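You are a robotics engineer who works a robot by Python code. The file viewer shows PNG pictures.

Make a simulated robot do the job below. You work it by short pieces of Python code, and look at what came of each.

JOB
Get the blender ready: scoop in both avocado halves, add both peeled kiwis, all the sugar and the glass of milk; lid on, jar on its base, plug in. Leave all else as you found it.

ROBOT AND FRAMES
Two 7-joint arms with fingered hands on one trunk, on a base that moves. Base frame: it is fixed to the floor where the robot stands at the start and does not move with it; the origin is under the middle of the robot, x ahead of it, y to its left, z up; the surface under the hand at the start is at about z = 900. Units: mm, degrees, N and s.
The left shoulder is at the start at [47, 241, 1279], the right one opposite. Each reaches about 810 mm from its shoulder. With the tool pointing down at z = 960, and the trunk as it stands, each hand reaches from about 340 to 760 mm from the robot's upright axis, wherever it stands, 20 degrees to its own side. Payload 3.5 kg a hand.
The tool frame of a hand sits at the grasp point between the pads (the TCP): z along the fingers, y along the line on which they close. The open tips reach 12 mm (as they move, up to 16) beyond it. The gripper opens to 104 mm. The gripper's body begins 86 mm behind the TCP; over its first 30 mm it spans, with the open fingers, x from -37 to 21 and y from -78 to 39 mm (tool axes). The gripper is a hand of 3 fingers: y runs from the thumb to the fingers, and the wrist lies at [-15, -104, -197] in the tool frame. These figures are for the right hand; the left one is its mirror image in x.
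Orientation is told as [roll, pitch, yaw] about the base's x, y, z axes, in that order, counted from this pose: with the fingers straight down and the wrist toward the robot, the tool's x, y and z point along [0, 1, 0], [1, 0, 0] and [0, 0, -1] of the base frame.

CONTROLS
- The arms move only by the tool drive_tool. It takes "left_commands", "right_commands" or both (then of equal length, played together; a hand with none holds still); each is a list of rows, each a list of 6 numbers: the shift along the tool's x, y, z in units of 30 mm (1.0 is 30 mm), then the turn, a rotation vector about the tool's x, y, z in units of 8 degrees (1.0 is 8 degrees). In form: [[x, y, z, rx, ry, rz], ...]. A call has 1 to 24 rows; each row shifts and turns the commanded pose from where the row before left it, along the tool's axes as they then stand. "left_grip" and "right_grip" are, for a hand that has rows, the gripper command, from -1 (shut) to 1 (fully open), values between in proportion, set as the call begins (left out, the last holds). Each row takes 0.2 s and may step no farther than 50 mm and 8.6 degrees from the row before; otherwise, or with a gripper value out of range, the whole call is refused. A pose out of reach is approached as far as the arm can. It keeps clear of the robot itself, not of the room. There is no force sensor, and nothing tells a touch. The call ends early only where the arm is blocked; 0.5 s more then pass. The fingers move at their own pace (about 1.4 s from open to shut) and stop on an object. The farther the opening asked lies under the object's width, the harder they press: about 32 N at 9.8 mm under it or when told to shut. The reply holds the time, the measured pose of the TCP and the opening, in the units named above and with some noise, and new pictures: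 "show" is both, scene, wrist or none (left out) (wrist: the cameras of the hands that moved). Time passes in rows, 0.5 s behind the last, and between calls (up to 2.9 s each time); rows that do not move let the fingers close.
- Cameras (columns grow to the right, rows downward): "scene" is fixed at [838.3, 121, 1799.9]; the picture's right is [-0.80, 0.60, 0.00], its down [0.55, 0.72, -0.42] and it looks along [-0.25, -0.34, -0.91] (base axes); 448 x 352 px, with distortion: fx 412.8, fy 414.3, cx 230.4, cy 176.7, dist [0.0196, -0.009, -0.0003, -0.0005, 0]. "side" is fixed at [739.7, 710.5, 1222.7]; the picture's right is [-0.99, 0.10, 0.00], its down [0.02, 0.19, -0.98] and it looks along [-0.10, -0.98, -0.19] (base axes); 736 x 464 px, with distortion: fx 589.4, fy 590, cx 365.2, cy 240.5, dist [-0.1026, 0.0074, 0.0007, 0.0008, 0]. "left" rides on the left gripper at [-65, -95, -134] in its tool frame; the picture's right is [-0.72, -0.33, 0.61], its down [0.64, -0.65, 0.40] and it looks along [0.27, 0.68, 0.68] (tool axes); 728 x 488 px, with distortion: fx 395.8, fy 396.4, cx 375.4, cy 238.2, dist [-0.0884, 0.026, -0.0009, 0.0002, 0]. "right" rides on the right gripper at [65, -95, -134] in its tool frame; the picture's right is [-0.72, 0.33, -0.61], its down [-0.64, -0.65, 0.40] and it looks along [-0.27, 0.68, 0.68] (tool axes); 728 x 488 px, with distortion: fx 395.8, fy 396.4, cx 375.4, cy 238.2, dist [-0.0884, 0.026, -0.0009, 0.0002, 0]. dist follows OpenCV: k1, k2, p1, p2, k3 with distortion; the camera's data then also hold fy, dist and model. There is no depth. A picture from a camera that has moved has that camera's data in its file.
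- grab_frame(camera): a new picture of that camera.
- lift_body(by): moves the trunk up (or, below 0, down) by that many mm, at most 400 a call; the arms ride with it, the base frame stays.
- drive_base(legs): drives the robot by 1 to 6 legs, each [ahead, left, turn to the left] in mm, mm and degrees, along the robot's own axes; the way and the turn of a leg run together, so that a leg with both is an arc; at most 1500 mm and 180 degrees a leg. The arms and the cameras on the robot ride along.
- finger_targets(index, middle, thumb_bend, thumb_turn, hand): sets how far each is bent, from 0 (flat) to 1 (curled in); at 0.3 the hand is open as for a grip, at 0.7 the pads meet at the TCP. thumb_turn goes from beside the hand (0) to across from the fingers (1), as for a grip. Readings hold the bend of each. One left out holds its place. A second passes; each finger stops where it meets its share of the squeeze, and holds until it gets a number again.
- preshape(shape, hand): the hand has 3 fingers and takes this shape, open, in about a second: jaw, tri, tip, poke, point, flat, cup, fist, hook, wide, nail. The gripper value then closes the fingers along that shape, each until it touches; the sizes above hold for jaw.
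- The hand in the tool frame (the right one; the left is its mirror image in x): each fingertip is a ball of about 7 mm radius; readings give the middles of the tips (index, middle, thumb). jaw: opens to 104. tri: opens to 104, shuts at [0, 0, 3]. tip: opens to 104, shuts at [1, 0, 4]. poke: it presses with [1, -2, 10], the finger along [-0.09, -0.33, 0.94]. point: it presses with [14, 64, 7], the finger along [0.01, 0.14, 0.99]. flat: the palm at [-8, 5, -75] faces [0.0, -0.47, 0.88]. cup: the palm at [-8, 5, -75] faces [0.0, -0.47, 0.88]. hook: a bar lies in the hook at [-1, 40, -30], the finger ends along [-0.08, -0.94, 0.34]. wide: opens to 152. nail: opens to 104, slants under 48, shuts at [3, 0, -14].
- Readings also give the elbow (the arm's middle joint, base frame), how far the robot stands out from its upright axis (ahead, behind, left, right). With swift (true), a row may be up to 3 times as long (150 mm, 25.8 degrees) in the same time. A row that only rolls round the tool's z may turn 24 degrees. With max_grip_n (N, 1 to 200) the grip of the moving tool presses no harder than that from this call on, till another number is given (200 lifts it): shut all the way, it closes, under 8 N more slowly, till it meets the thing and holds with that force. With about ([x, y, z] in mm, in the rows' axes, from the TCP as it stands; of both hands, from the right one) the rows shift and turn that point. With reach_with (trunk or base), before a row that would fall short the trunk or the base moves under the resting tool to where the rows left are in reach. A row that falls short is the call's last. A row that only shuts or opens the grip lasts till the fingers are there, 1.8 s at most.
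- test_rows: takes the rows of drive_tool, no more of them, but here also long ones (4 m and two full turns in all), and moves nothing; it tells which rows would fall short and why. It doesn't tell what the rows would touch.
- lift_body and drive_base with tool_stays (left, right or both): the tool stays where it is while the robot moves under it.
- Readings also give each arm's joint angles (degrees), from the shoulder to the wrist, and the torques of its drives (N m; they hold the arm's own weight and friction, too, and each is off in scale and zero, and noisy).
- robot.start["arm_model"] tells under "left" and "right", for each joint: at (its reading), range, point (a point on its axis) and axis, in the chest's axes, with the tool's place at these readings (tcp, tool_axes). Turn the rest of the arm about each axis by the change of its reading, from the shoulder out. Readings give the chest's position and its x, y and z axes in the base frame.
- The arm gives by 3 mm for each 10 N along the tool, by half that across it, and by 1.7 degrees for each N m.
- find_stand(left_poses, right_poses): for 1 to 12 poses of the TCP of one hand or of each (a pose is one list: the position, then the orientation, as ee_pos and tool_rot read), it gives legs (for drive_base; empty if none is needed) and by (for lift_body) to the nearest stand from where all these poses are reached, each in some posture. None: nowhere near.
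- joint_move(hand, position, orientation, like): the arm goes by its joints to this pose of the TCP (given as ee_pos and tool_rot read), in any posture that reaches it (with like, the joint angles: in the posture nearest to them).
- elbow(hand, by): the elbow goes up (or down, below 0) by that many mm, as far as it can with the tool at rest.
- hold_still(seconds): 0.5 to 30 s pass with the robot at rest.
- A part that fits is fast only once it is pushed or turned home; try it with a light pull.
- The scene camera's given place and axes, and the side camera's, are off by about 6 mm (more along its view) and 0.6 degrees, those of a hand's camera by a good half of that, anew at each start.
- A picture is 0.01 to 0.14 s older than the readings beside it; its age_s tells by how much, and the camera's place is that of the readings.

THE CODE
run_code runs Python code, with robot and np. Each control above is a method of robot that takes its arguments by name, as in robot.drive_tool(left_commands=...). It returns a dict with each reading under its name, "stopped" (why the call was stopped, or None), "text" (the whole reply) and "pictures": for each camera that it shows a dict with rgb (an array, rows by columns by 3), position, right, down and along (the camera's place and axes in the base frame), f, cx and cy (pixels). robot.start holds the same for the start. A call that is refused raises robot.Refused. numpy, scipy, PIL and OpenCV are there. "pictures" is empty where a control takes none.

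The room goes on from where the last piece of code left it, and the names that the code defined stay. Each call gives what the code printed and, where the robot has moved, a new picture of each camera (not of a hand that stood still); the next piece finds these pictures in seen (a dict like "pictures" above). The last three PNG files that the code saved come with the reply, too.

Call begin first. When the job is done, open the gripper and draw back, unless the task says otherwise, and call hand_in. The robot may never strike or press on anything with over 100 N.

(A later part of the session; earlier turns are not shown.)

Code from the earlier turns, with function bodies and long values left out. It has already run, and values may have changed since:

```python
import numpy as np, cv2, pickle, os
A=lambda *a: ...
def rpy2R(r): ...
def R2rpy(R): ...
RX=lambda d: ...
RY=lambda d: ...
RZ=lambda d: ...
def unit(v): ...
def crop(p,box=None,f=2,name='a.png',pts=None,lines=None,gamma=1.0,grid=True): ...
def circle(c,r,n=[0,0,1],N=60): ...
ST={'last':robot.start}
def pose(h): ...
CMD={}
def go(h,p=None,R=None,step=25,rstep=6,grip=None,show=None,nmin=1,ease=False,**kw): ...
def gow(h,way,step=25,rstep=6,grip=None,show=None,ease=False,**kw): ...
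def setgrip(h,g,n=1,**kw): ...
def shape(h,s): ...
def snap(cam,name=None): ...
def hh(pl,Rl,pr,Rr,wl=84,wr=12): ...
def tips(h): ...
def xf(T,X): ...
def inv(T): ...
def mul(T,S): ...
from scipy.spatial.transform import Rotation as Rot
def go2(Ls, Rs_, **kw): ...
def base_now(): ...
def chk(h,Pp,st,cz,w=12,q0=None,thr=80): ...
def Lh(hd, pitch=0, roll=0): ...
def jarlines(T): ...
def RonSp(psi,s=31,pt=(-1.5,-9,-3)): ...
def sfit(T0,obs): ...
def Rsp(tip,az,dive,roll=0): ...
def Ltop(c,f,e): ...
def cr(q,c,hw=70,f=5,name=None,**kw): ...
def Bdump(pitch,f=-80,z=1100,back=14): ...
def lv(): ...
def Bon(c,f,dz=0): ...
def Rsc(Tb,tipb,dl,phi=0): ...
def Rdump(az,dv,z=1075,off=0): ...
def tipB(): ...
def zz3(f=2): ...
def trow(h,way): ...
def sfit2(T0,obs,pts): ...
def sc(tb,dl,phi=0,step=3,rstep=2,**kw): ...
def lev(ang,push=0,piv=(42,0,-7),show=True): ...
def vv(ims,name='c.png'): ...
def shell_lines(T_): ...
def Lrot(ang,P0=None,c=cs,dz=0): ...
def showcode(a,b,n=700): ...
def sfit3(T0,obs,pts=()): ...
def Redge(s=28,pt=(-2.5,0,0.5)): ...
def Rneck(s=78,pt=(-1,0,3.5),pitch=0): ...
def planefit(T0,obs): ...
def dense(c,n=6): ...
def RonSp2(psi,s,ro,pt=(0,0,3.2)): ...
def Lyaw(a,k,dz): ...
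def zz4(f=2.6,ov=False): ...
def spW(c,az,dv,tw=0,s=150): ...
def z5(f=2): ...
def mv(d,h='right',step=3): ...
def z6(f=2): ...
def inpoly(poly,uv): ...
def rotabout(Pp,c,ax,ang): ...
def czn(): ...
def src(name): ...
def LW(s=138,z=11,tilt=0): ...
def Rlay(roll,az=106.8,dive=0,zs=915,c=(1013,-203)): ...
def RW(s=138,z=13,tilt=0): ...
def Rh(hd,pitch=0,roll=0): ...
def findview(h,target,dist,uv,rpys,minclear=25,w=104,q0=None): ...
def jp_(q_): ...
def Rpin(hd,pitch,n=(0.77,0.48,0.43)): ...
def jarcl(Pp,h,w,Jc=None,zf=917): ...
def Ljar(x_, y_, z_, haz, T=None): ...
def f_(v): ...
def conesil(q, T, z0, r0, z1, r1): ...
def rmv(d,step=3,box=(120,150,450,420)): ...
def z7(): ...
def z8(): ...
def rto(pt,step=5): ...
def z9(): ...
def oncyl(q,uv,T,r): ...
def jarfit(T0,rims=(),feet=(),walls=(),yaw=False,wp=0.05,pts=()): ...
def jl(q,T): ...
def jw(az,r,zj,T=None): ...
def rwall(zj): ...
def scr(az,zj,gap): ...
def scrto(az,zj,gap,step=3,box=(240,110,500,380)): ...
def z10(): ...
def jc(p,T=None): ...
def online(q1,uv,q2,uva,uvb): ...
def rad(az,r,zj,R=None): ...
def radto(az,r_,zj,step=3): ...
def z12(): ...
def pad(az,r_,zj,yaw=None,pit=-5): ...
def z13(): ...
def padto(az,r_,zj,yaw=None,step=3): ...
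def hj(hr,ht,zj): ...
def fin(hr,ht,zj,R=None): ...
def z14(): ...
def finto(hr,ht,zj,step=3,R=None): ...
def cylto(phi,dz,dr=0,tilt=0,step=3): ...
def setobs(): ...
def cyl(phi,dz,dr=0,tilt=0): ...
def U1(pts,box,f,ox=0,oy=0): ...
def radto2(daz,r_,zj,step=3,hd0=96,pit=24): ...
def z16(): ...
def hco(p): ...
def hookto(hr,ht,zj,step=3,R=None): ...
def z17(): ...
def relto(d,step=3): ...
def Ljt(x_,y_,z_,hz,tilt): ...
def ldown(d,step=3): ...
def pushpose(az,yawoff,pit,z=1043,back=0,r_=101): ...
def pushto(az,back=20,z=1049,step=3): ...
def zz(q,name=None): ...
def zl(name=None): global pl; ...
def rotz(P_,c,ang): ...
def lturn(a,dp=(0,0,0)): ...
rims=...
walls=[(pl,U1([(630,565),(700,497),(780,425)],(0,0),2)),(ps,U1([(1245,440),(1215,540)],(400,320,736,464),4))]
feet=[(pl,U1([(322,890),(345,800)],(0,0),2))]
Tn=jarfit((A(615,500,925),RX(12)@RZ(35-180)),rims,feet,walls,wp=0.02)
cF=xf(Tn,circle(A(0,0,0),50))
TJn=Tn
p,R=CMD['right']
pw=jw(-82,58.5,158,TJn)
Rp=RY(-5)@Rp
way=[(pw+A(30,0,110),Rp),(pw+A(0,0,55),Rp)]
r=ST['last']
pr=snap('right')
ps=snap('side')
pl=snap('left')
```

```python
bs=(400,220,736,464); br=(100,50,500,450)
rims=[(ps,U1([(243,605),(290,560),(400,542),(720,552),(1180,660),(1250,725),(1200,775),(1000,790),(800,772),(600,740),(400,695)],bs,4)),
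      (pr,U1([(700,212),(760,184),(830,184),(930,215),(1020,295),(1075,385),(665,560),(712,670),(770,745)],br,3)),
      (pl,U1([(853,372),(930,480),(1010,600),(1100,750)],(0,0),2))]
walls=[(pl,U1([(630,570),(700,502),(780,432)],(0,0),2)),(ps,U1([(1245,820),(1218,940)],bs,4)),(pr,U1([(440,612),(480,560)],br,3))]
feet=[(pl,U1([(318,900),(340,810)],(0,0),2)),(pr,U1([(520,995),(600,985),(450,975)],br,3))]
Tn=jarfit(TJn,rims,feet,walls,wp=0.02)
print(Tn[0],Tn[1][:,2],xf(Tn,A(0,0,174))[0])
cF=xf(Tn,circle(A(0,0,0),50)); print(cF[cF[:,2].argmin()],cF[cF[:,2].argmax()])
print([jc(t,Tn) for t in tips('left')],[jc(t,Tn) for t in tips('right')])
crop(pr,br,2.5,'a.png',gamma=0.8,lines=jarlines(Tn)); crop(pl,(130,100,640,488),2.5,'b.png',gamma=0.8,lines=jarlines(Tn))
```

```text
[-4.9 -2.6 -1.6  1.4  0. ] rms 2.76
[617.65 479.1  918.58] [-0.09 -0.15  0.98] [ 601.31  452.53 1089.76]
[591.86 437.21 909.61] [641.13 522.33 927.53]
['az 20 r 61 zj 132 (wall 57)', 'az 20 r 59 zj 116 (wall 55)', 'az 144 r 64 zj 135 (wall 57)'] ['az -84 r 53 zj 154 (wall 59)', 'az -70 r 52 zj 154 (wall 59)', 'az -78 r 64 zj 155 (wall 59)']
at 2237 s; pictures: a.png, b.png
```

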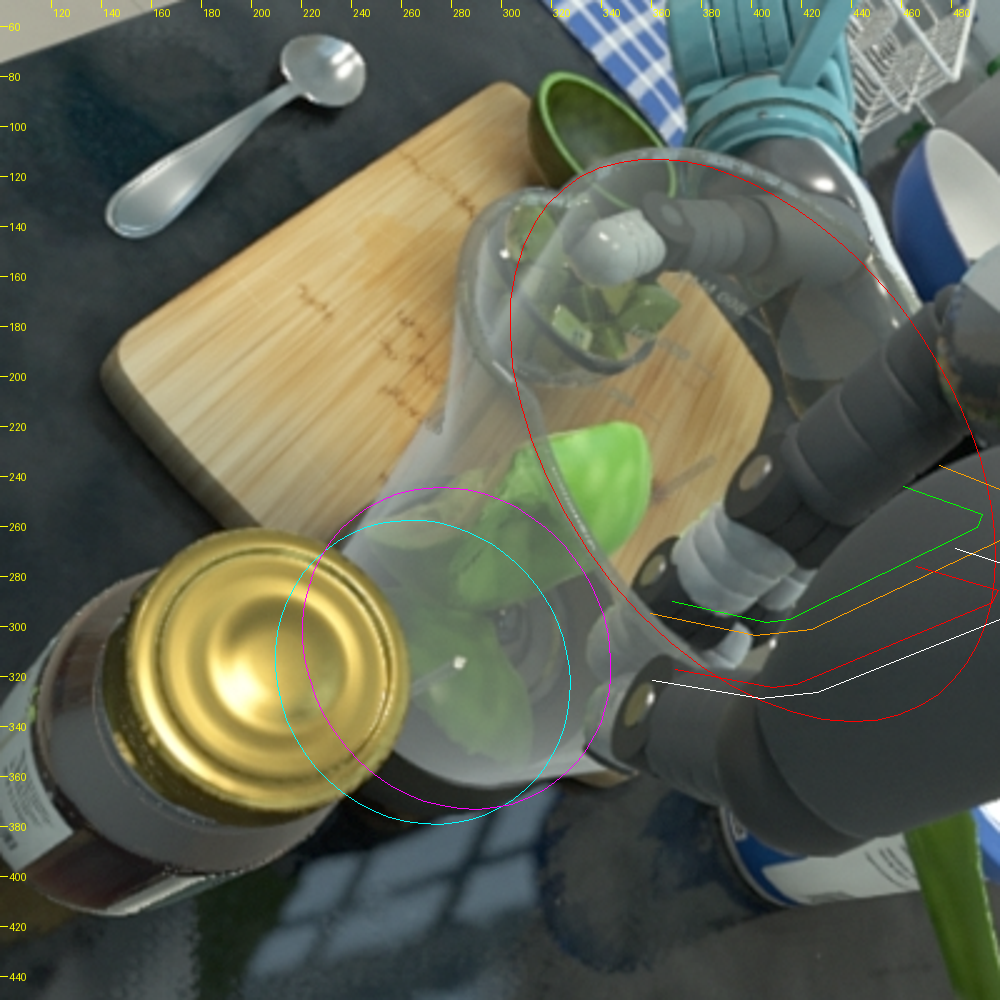

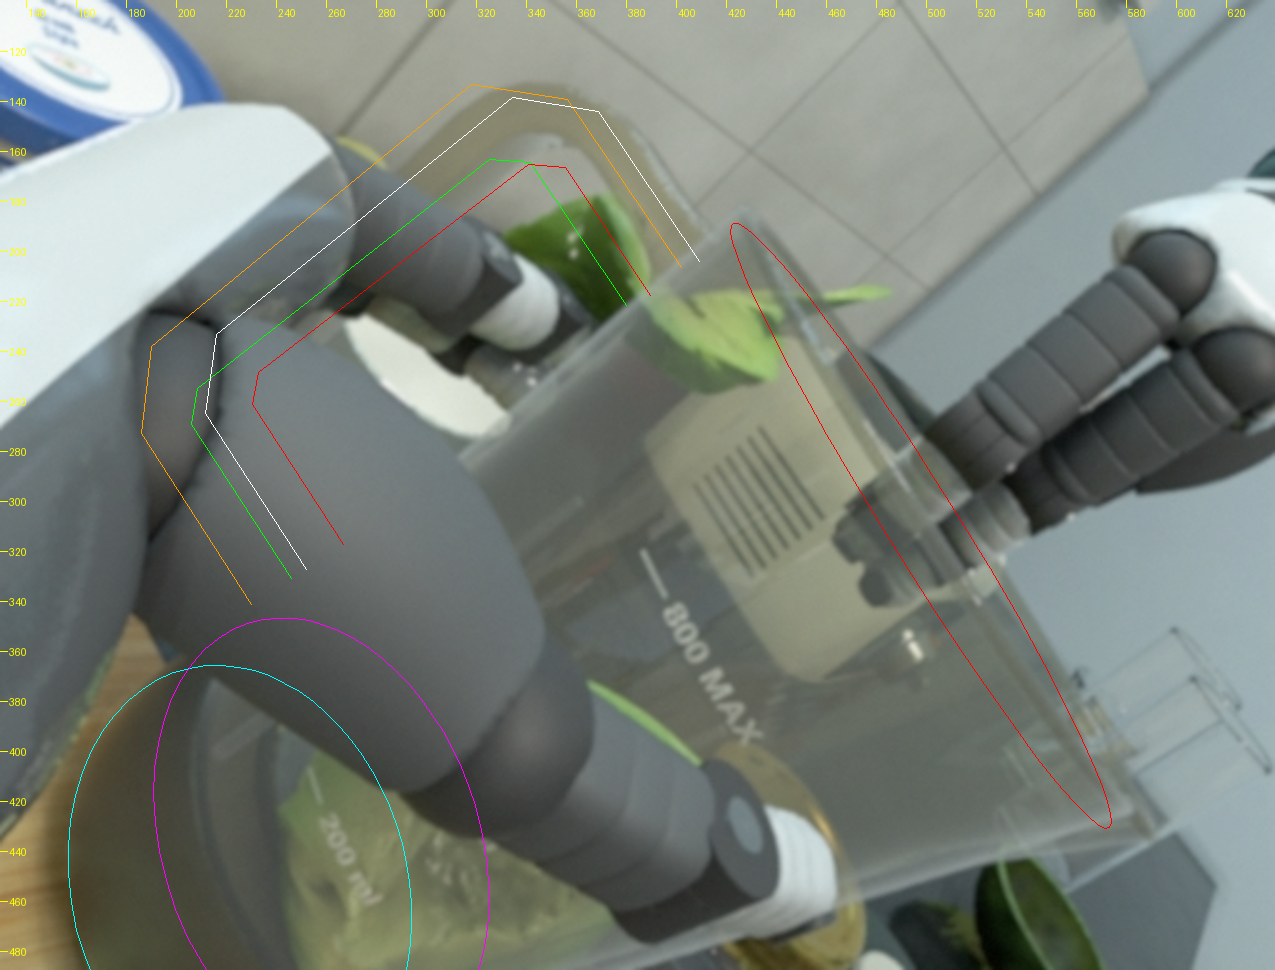

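```python
print(src('go2')); print(src('sync'))
TJn=Tn
# handle azimuth in the tilted frame
zz_=Tn[1][:,2]; hdir=-Tn[1][:,0]; print(np.degrees(np.arctan2(hdir[1],hdir[0])))
ax=unit(np.cross(zz_,A(0,0,1))); ang=np.degrees(np.arccos(zz_[2])); pivot=A(622,497,917)
Tup=rotabout(Tn,pivot,ax,ang); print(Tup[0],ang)
PR0=pose('right'); PR1=rotabout(PR0,pivot,ax,ang); print(PR0[0],PR1[0],R2rpy(PR1[1]))
hdL=-68
PL1=(Tup[0]+A(0,0,114)+RZ(hdL)@A(6,0,0),Lh(hdL,6)); print(PL1[0],chk('left',PL1,base_now(),czn(),w=131,thr=40))
PLa=mul(mul(Tn,inv(Tup)),PL1); print(PLa[0],R2rpy(PLa[1]),chk('left',PLa,base_now(),czn(),w=131,thr=40))
print(CMD['left'][0],pose('left')[0])
```

```text
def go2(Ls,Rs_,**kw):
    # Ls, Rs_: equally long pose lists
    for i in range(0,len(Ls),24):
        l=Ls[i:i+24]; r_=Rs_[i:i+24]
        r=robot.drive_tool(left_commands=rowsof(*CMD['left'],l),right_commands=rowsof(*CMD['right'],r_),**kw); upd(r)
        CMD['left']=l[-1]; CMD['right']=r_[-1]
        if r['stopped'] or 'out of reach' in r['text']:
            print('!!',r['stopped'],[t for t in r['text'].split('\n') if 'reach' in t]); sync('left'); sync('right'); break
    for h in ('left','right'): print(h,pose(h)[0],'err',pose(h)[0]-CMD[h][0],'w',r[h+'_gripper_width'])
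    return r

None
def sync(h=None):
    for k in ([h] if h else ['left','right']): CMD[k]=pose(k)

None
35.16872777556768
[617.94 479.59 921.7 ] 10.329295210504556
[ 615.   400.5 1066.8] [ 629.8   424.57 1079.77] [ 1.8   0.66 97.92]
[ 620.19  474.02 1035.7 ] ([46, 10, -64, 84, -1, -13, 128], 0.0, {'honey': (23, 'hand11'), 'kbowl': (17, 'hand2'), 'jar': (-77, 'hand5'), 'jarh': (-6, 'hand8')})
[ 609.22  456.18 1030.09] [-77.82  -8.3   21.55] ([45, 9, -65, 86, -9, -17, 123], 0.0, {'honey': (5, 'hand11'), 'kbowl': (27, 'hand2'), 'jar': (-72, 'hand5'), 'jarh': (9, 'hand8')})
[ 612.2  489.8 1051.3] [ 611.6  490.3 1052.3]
at 2237 s; pictures: none, as the robot has not moved
```

```python
def slerpP(Pa,Pb,s):
    dR=Rot.from_matrix(Pb[1]@Pa[1].T).as_rotvec(); return (Pa[0]+(Pb[0]-Pa[0])*s,Rot.from_rotvec(dR*s).as_matrix()@Pa[1])
Lrel0=mul(inv(Tn),pose('left')); Lrel1=mul(inv(Tup),PL1)
CR0=CMD['right']; dLp=CMD['left'][0]-pose('left')[0]
def stage(s0,s1,n,w):
    Ls=[];Rs=[]
    for s in np.linspace(s0,s1,n+1)[1:]:
        Tj=rotabout(Tn,pivot,ax,ang*s); Lr=slerpP(Lrel0,Lrel1,s); Lw=mul(Tj,Lr)
        Ls.append((Lw[0]+Lw[1]@A(0,-4*np.sin(np.pi*min(1,s+0.25)),0),Lw[1])); Rs.append(rotabout(CR0,pivot,ax,ang*s))
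    r=go2(Ls,Rs,left_grip=w/76-1,max_grip_n=200)
    print(r['left_joint torques'],r['right_joint torques'],r['right_gripper_width'],[jc(t,Tj) for t in tips('left')]); return Tj
Tj=stage(0,0.4,6,120); Tj=stage(0.4,1,9,129)
TJn=Tj
pr=snap('right'); ps=snap('side'); pl=snap('left')
crop(pr,br,2.5,'a.png',gamma=0.8,lines=jarlines(Tj)); crop(pl,(130,100,640,488),2.5,'b.png',gamma=0.8,lines=jarlines(Tj))
```

```text
left [ 611.3  486.1 1045.1] err [-0.6   1.96  0.35] w 121.9
right [ 621.9  409.3 1073.3] err [ 3.58 -0.33  0.23] w 0.0
[16.29, -1.89, 7.32, 2.83, 0.1, 1.14, -0.2] [12.74, 3.43, 4.46, 2.47, 0.43, 0.46, 0.01] 0.0 ['az 21 r 73 zj 126 (wall 56)', 'az 19 r 71 zj 109 (wall 55)', 'az 166 r 68 zj 129 (wall 57)']
left [ 619.7  475.2 1037.8] err [-0.49  1.18  2.1 ] w 129.8
right [ 627.5  423.3 1079.8] err [ 0.12 -1.06 -0.6 ] w 0.0
[11.94, -3.31, 4.95, 4.3, -0.32, 0.8, -0.15] [14.5, 2.94, 4.88, 2.65, 0.73, 0.4, 0.09] 0.0 ['az 21 r 71 zj 123 (wall 56)', 'az 21 r 72 zj 106 (wall 55)', 'az -158 r 72 zj 116 (wall 55)']
at 2241 s; pictures: scene, right, left, side, a.png, b.png
```

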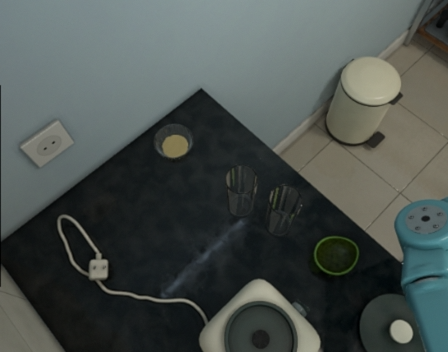

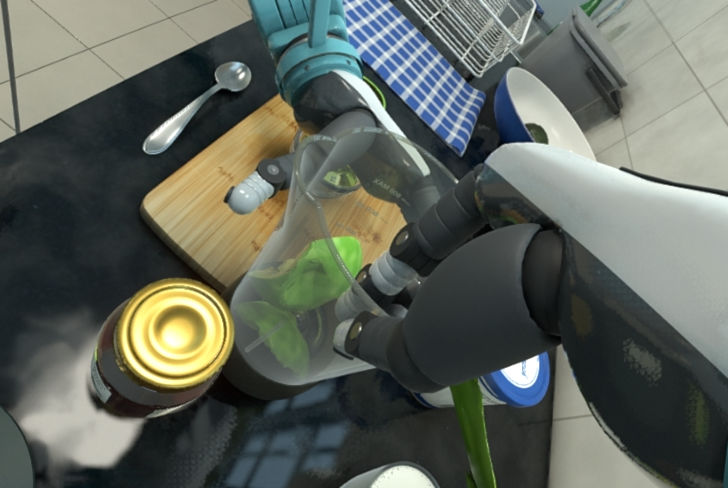

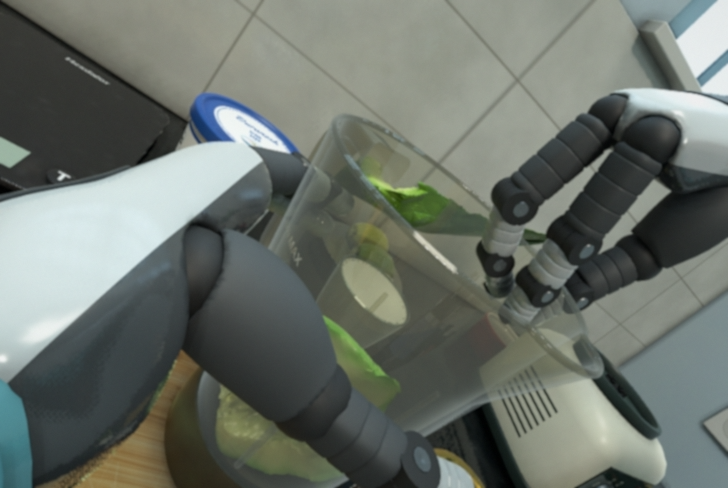

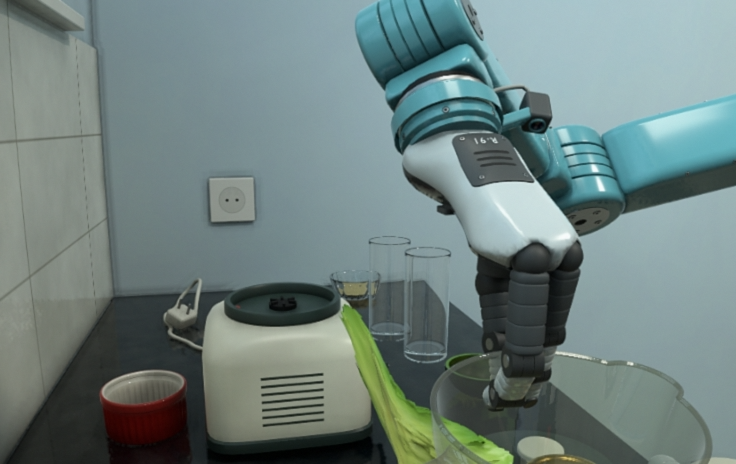

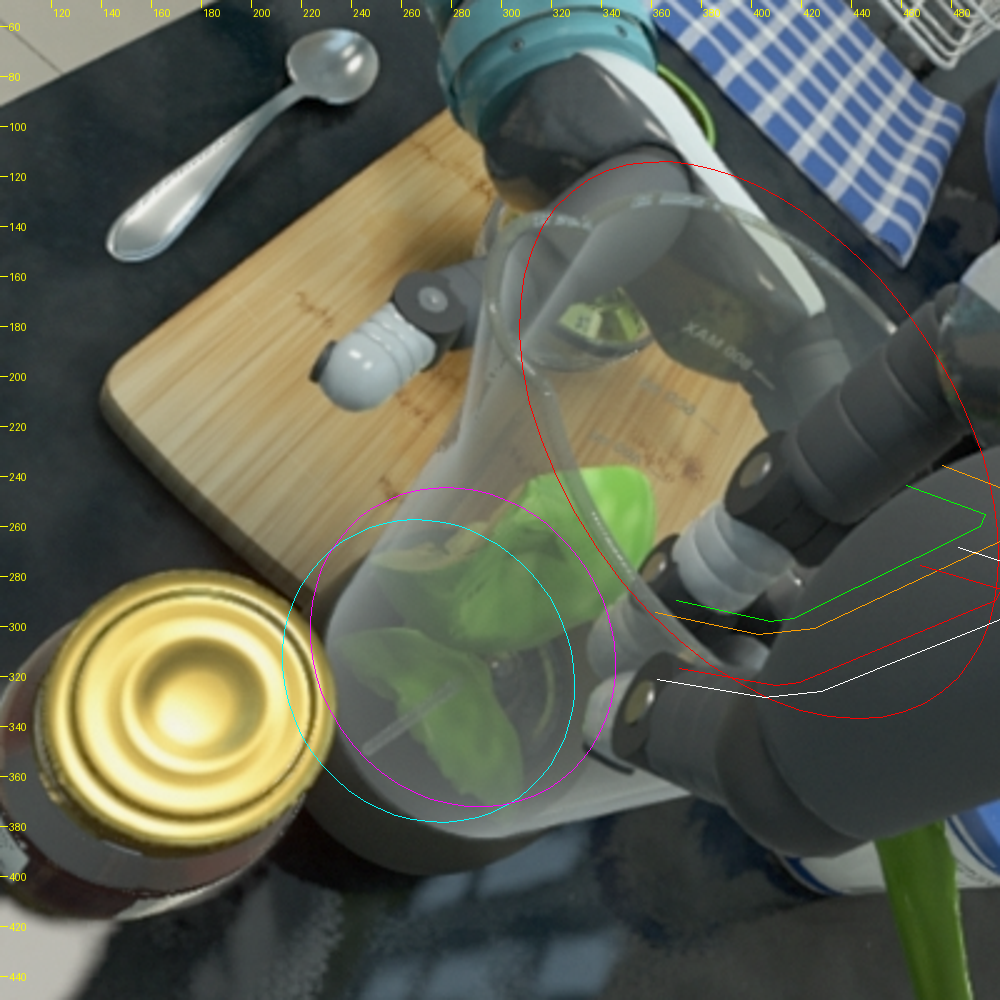

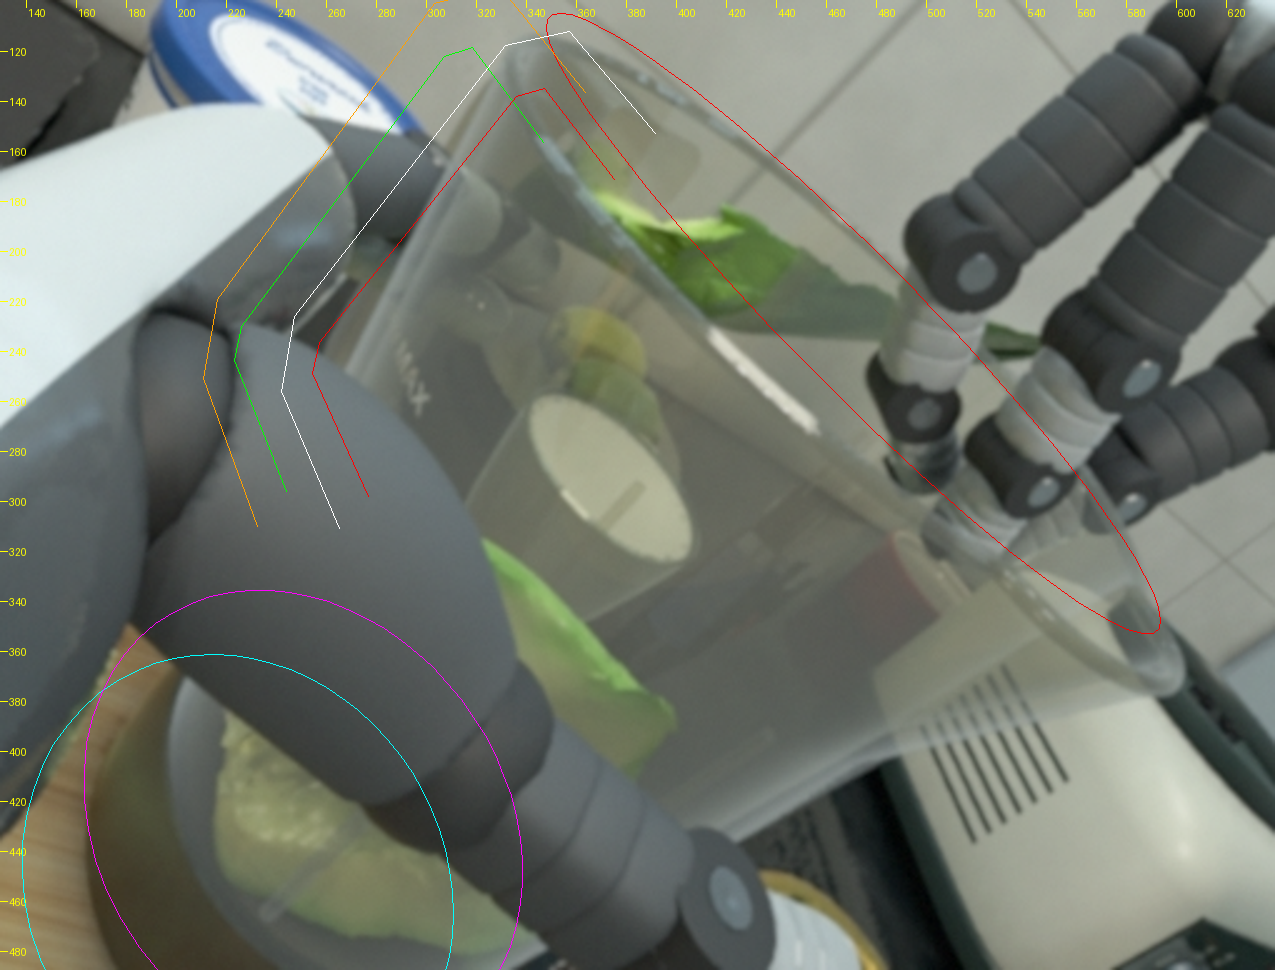

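```python
setgrip('left',-1,8,max_grip_n=200); r=ST['last']; print(r['left_gripper_width'],r['left_fingertips'],r['left_joint torques'])
setgrip('left',-1,4); r=ST['last']; print(r['left_gripper_width'],r['left_fingertips'],r['left_joint torques'])
pr=snap('right'); pl=snap('left')
crop(pr,br,2.5,'a.png',gamma=0.8,lines=jarlines(Tj),pts=tips('left')); crop(pl,(130,100,640,488),2.5,'b.png',gamma=0.8,lines=jarlines(Tj))
```

```text
left at [ 619.3  475.1 1037.4] [-84.3  -0.1  21.1] w 117.5 err [-0.89  1.08  1.7 ] [-0.24 -0.2  -0.9 ]
117.5 [[-4.2, 68.9, -4.3], [12.2, 64.5, 1.3], [0.5, -54.9, 2.7]] [13.01, -3.22, 5.13, 4.47, -0.25, 0.54, -0.12]
left at [ 619.3  475.1 1037.4] [-84.2  -0.1  21.1] w 117.5 err [-0.89  1.08  1.7 ] [-0.15 -0.17 -0.9 ]
117.5 [[-4.2, 68.9, -4.3], [12.2, 64.5, 1.3], [0.5, -54.9, 2.7]] [12.8, -2.92, 5.29, 4.07, -0.24, 0.56, -0.12]
at 2245 s; pictures: scene, left, side, a.png, b.png
```

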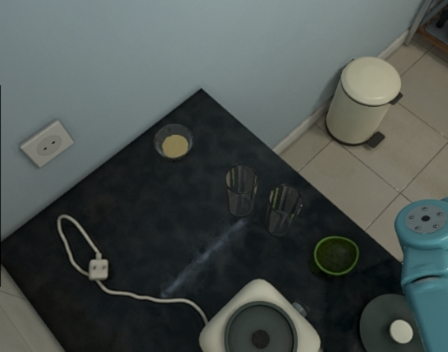

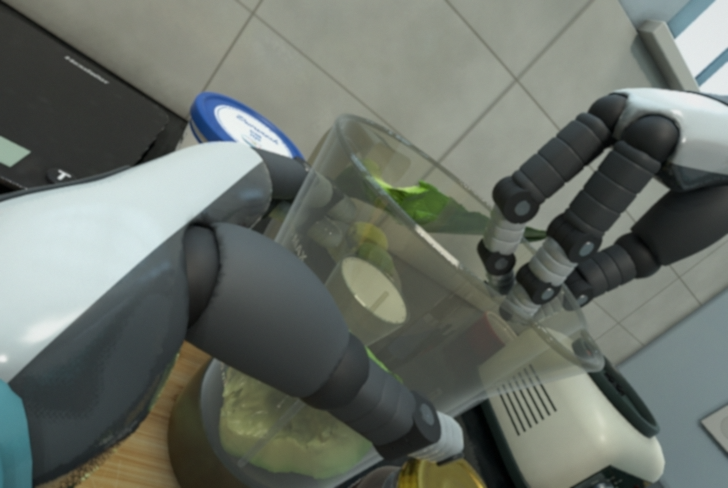

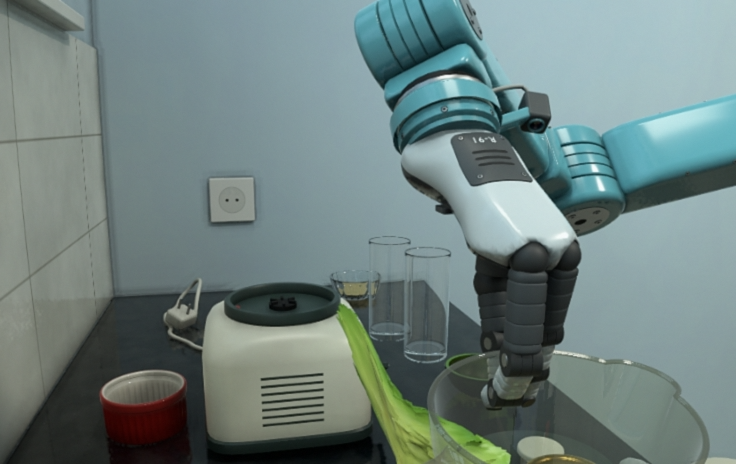

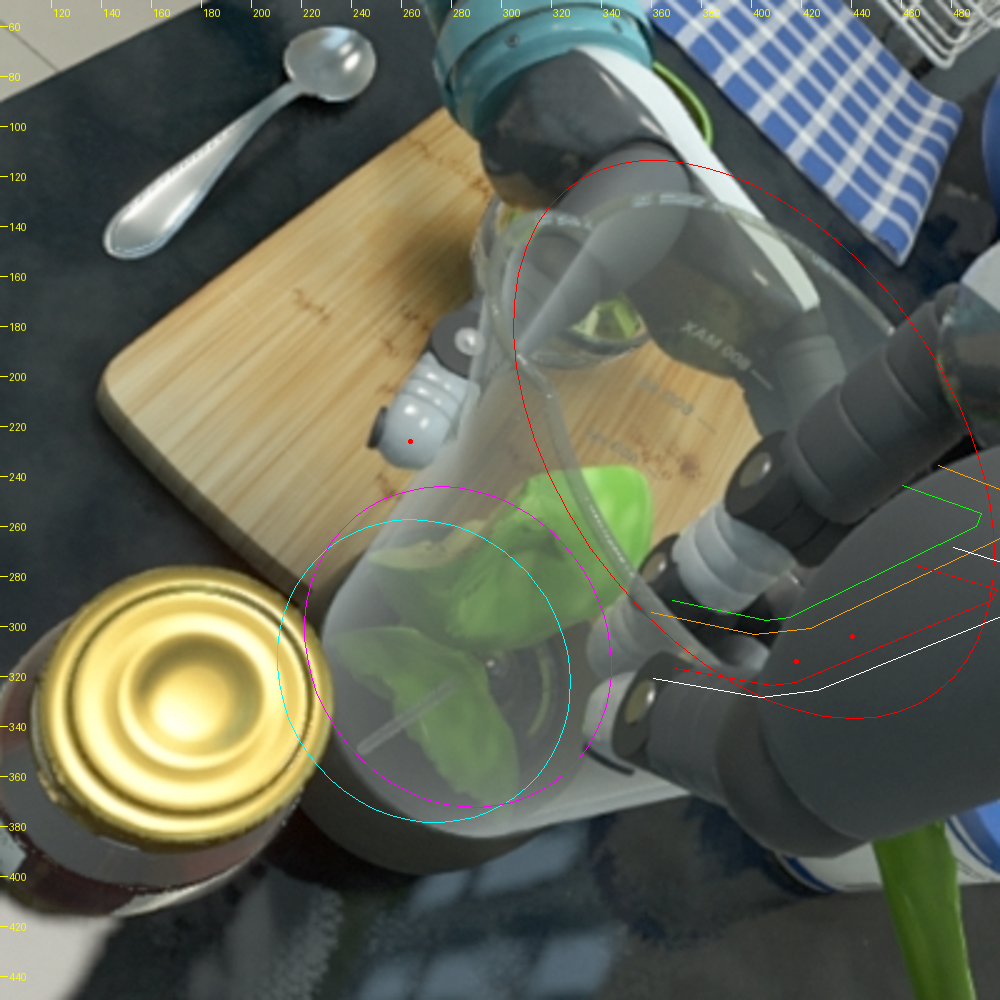

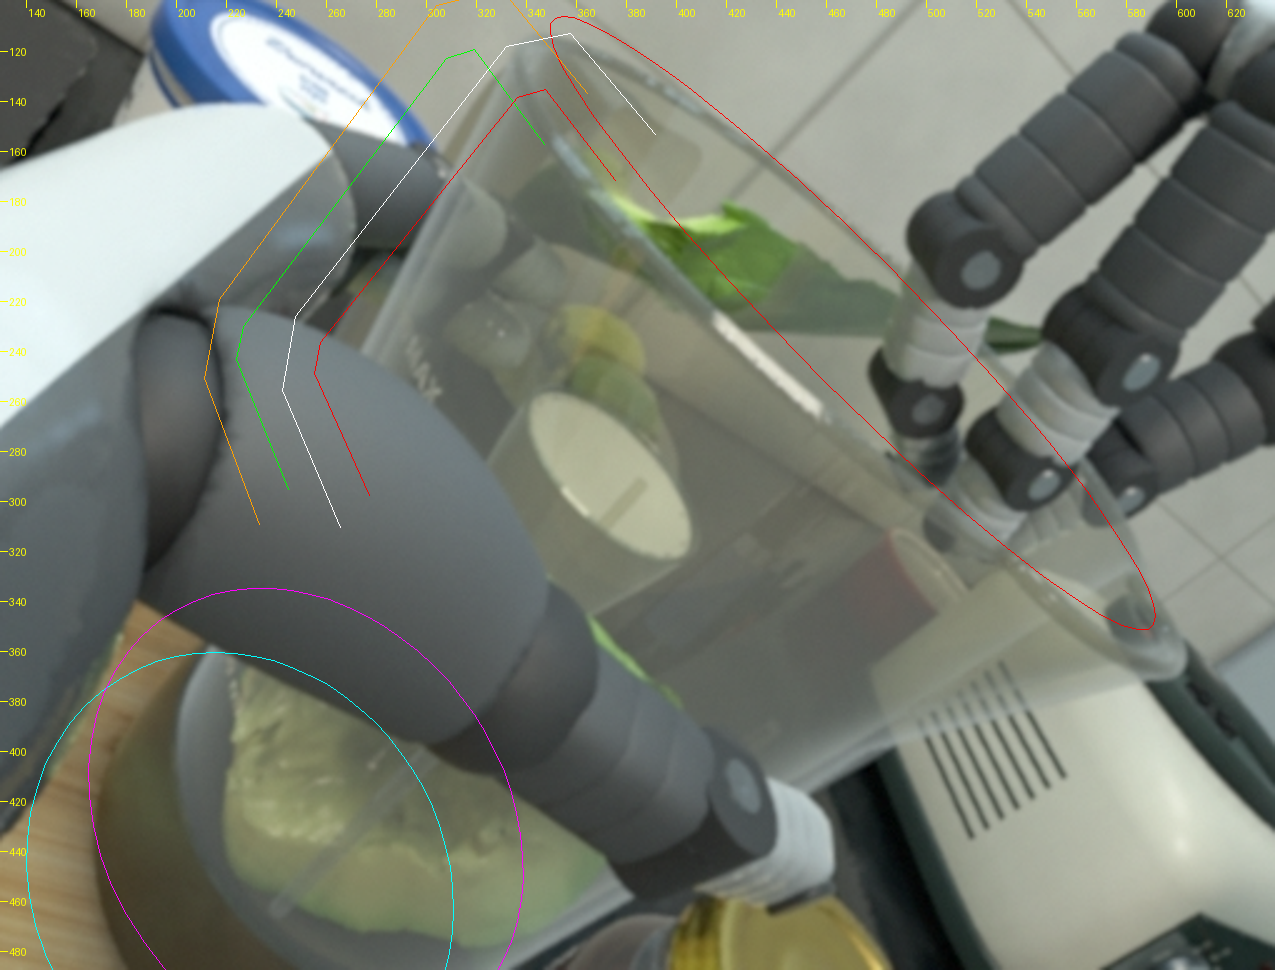

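```python
setgrip('right',50/52-1,6,max_grip_n=200); r=ST['last']; print(r['left_gripper_width'],r['left_fingertips'],r['left_joint torques'],r['left_ee_pos'])
p,R=CMD['right']; go('right',p+A(0,0,70),R,step=12)
p,R=CMD['left']; go('left',p+A(2,8,14),R,step=3); r=ST['last']; print(r['left_gripper_width'],r['left_fingertips'],r['left_joint torques'],r['left_ee_pos'])
pr=snap('right'); pl=snap('left'); ps=snap('side')
Tg=(Tj[0]+A(2,0,14),RX(-4)@Tj[1])
crop(pr,br,2.5,'a.png',gamma=0.8,lines=jarlines(Tg),pts=tips('left')); crop(pl,(130,100,640,488),2.5,'b.png',gamma=0.8,lines=jarlines(Tg)); crop(ps,bs,3,'c.png',gamma=0.8,lines=jarlines(Tg))
```

```text
right at [ 629.6  423.  1081. ] [ 1.7  0.7 97.9] w 49.8 err [ 2.22 -1.36  0.6 ] [-0.06  0.03 -0.38]
114.9 [[-4.2, 68.9, -4.3], [11.8, 66.0, 0.9], [0.5, -53.9, 2.6]] [13.65, -3.86, 6.37, 5.6, -0.21, 1.25, 0.05] [619.2, 475.4, 1036.3]
right at [ 629.   423.2 1150.6] [ 1.8  0.7 97.9] w 49.8 err [ 1.62 -1.16  0.2 ] [-0.08  0.13 -0.38]
left at [ 620.8  481.  1050.7] [-84.2  -0.1  21.3] w 115.4 err [-1.39 -1.02  1.  ] [-0.15 -0.17 -0.7 ]
115.4 [[-5.1, 67.0, -4.9], [11.5, 64.5, 1.3], [0.5, -53.9, 2.6]] [15.91, -3.75, 7.14, 6.48, -0.22, 1.62, 0.08] [620.8, 481.0, 1050.7]
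at 2251 s; pictures: scene, right, left, side, a.png, b.png, c.png
```

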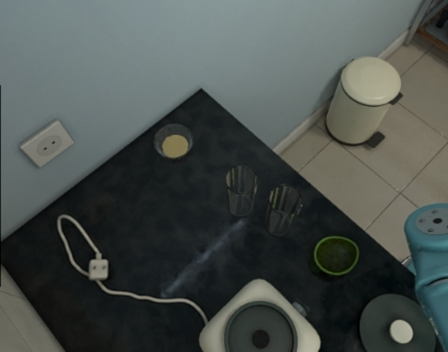

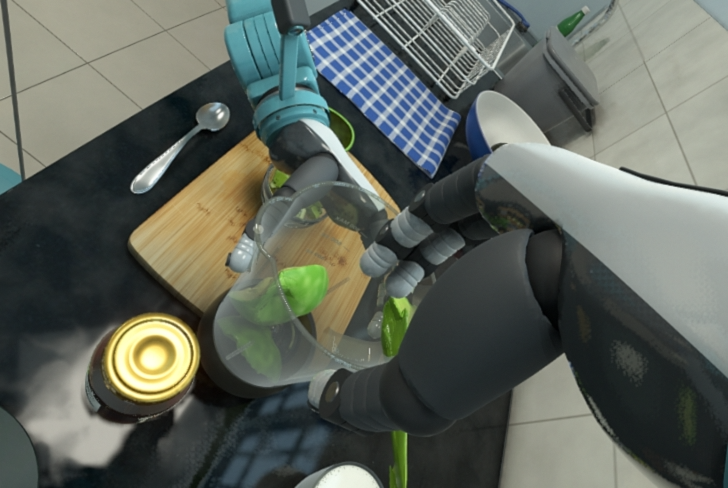

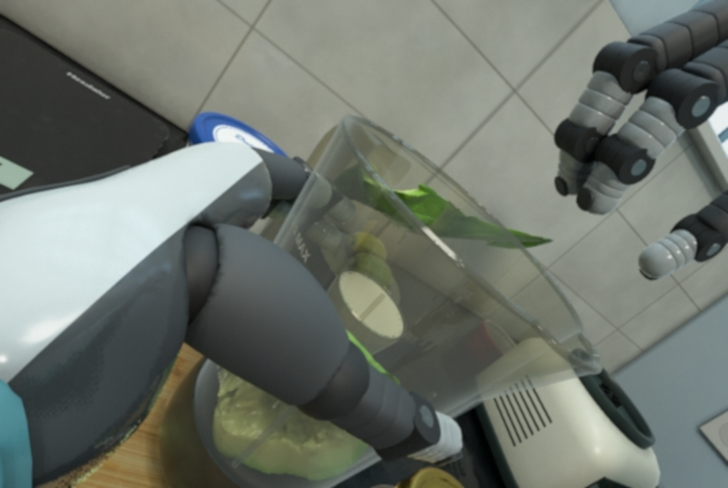

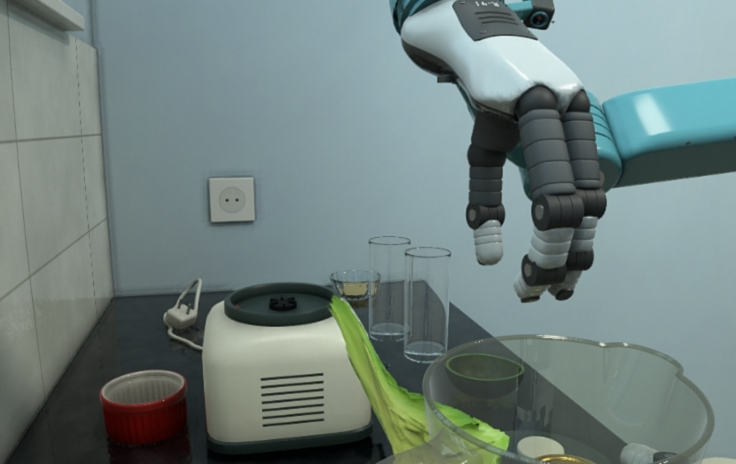

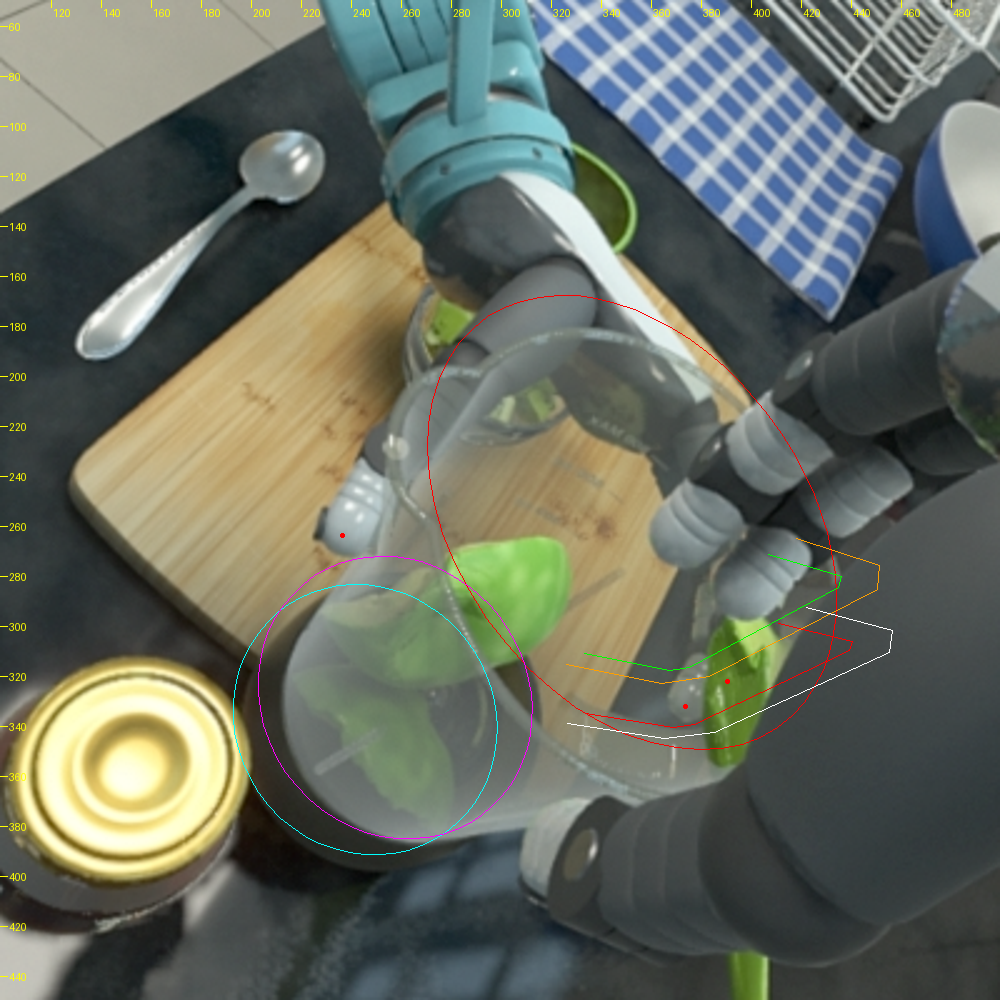

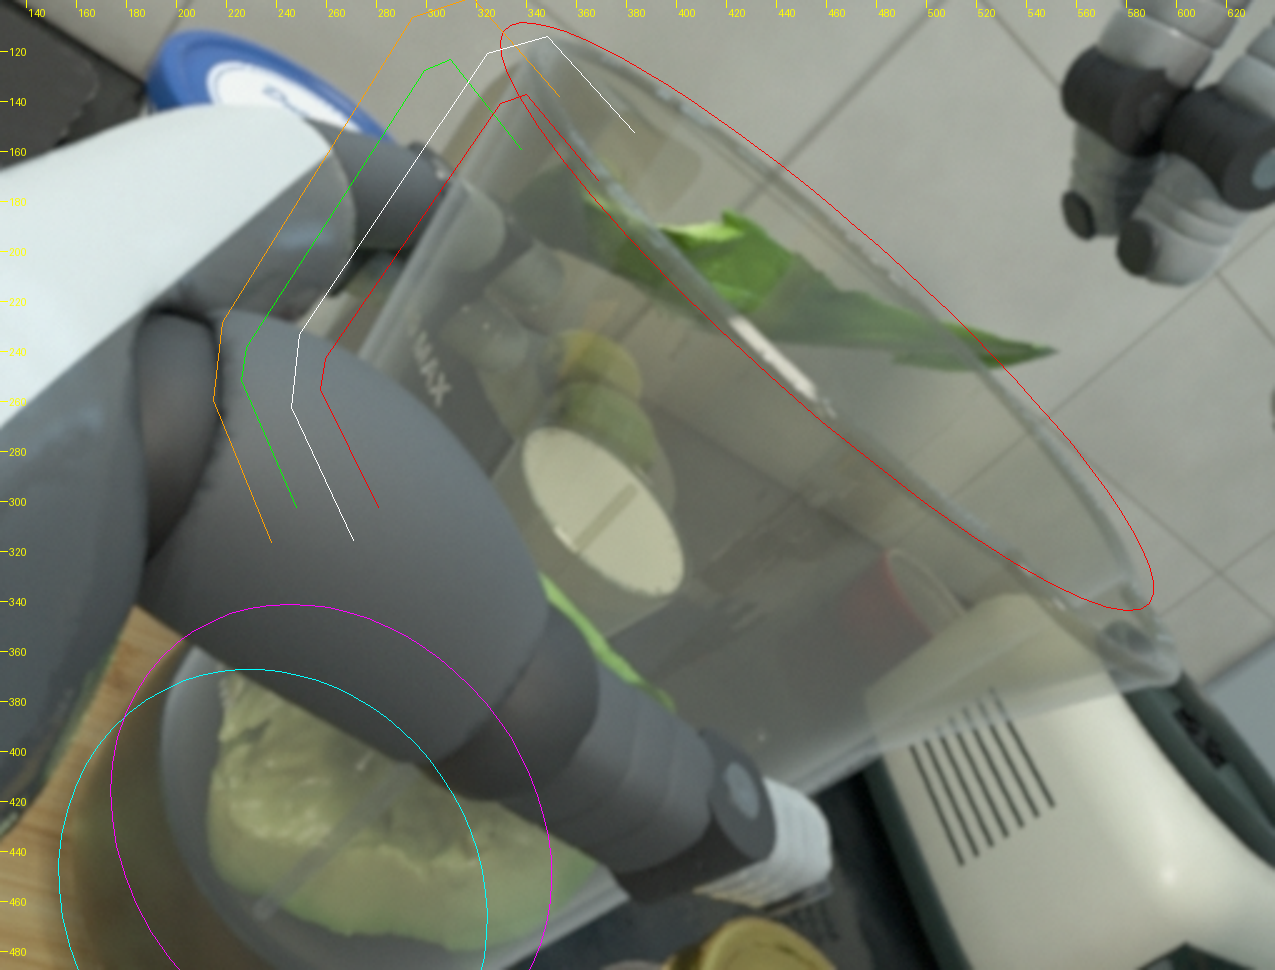

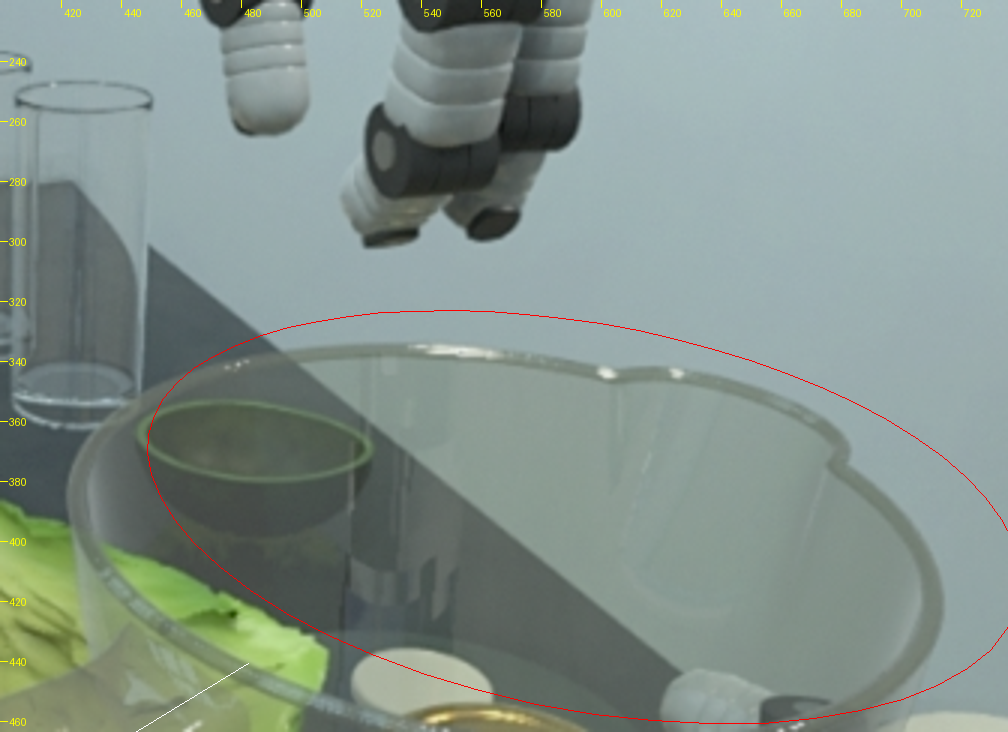

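```python
p,R=CMD['right']
gow('right',[(p+A(0,-20,40),R),(A(640,290,1290),rpy2R([0,-15,90]))],step=20)
p,R=CMD['left']; go('left',p+A(-5,0,125),R,step=10); r=ST['last']; print(r['left_gripper_width'],r['left_fingertips'],r['left_joint torques'],r['left_ee_pos'])
pr=snap('right'); pl=snap('left'); ps=snap('side')
Tg=(Tj[0]+A(3,-3,134),RX(-4)@Tj[1])
crop(pr,None,2,'a.png',gamma=0.8,lines=jarlines(Tg),pts=tips('left')); crop(ps,(300,0,736,464),3,'c.png',gamma=0.8,lines=jarlines(Tg))
```

```text
right at [ 640.8  291.4 1290. ] [  0.  -15.1  89.7] w 49.8 err [0.8 1.4 0. ] [ 0.1 -0.  -0.3]
left at [ 615.6  481.1 1174.7] [-84.2  -0.1  21.3] w 115.1 err [-1.59 -0.92  0.  ] [-0.15 -0.17 -0.7 ]
115.1 [[-5.0, 67.6, -3.1], [11.7, 65.0, 0.6], [1.1, -55.1, 3.4]] [16.8, -2.96, 9.05, 4.19, -0.65, 1.69, 0.0] [615.6, 481.1, 1174.7]
at 2256 s; pictures: scene, right, left, side, a.png, c.png
```

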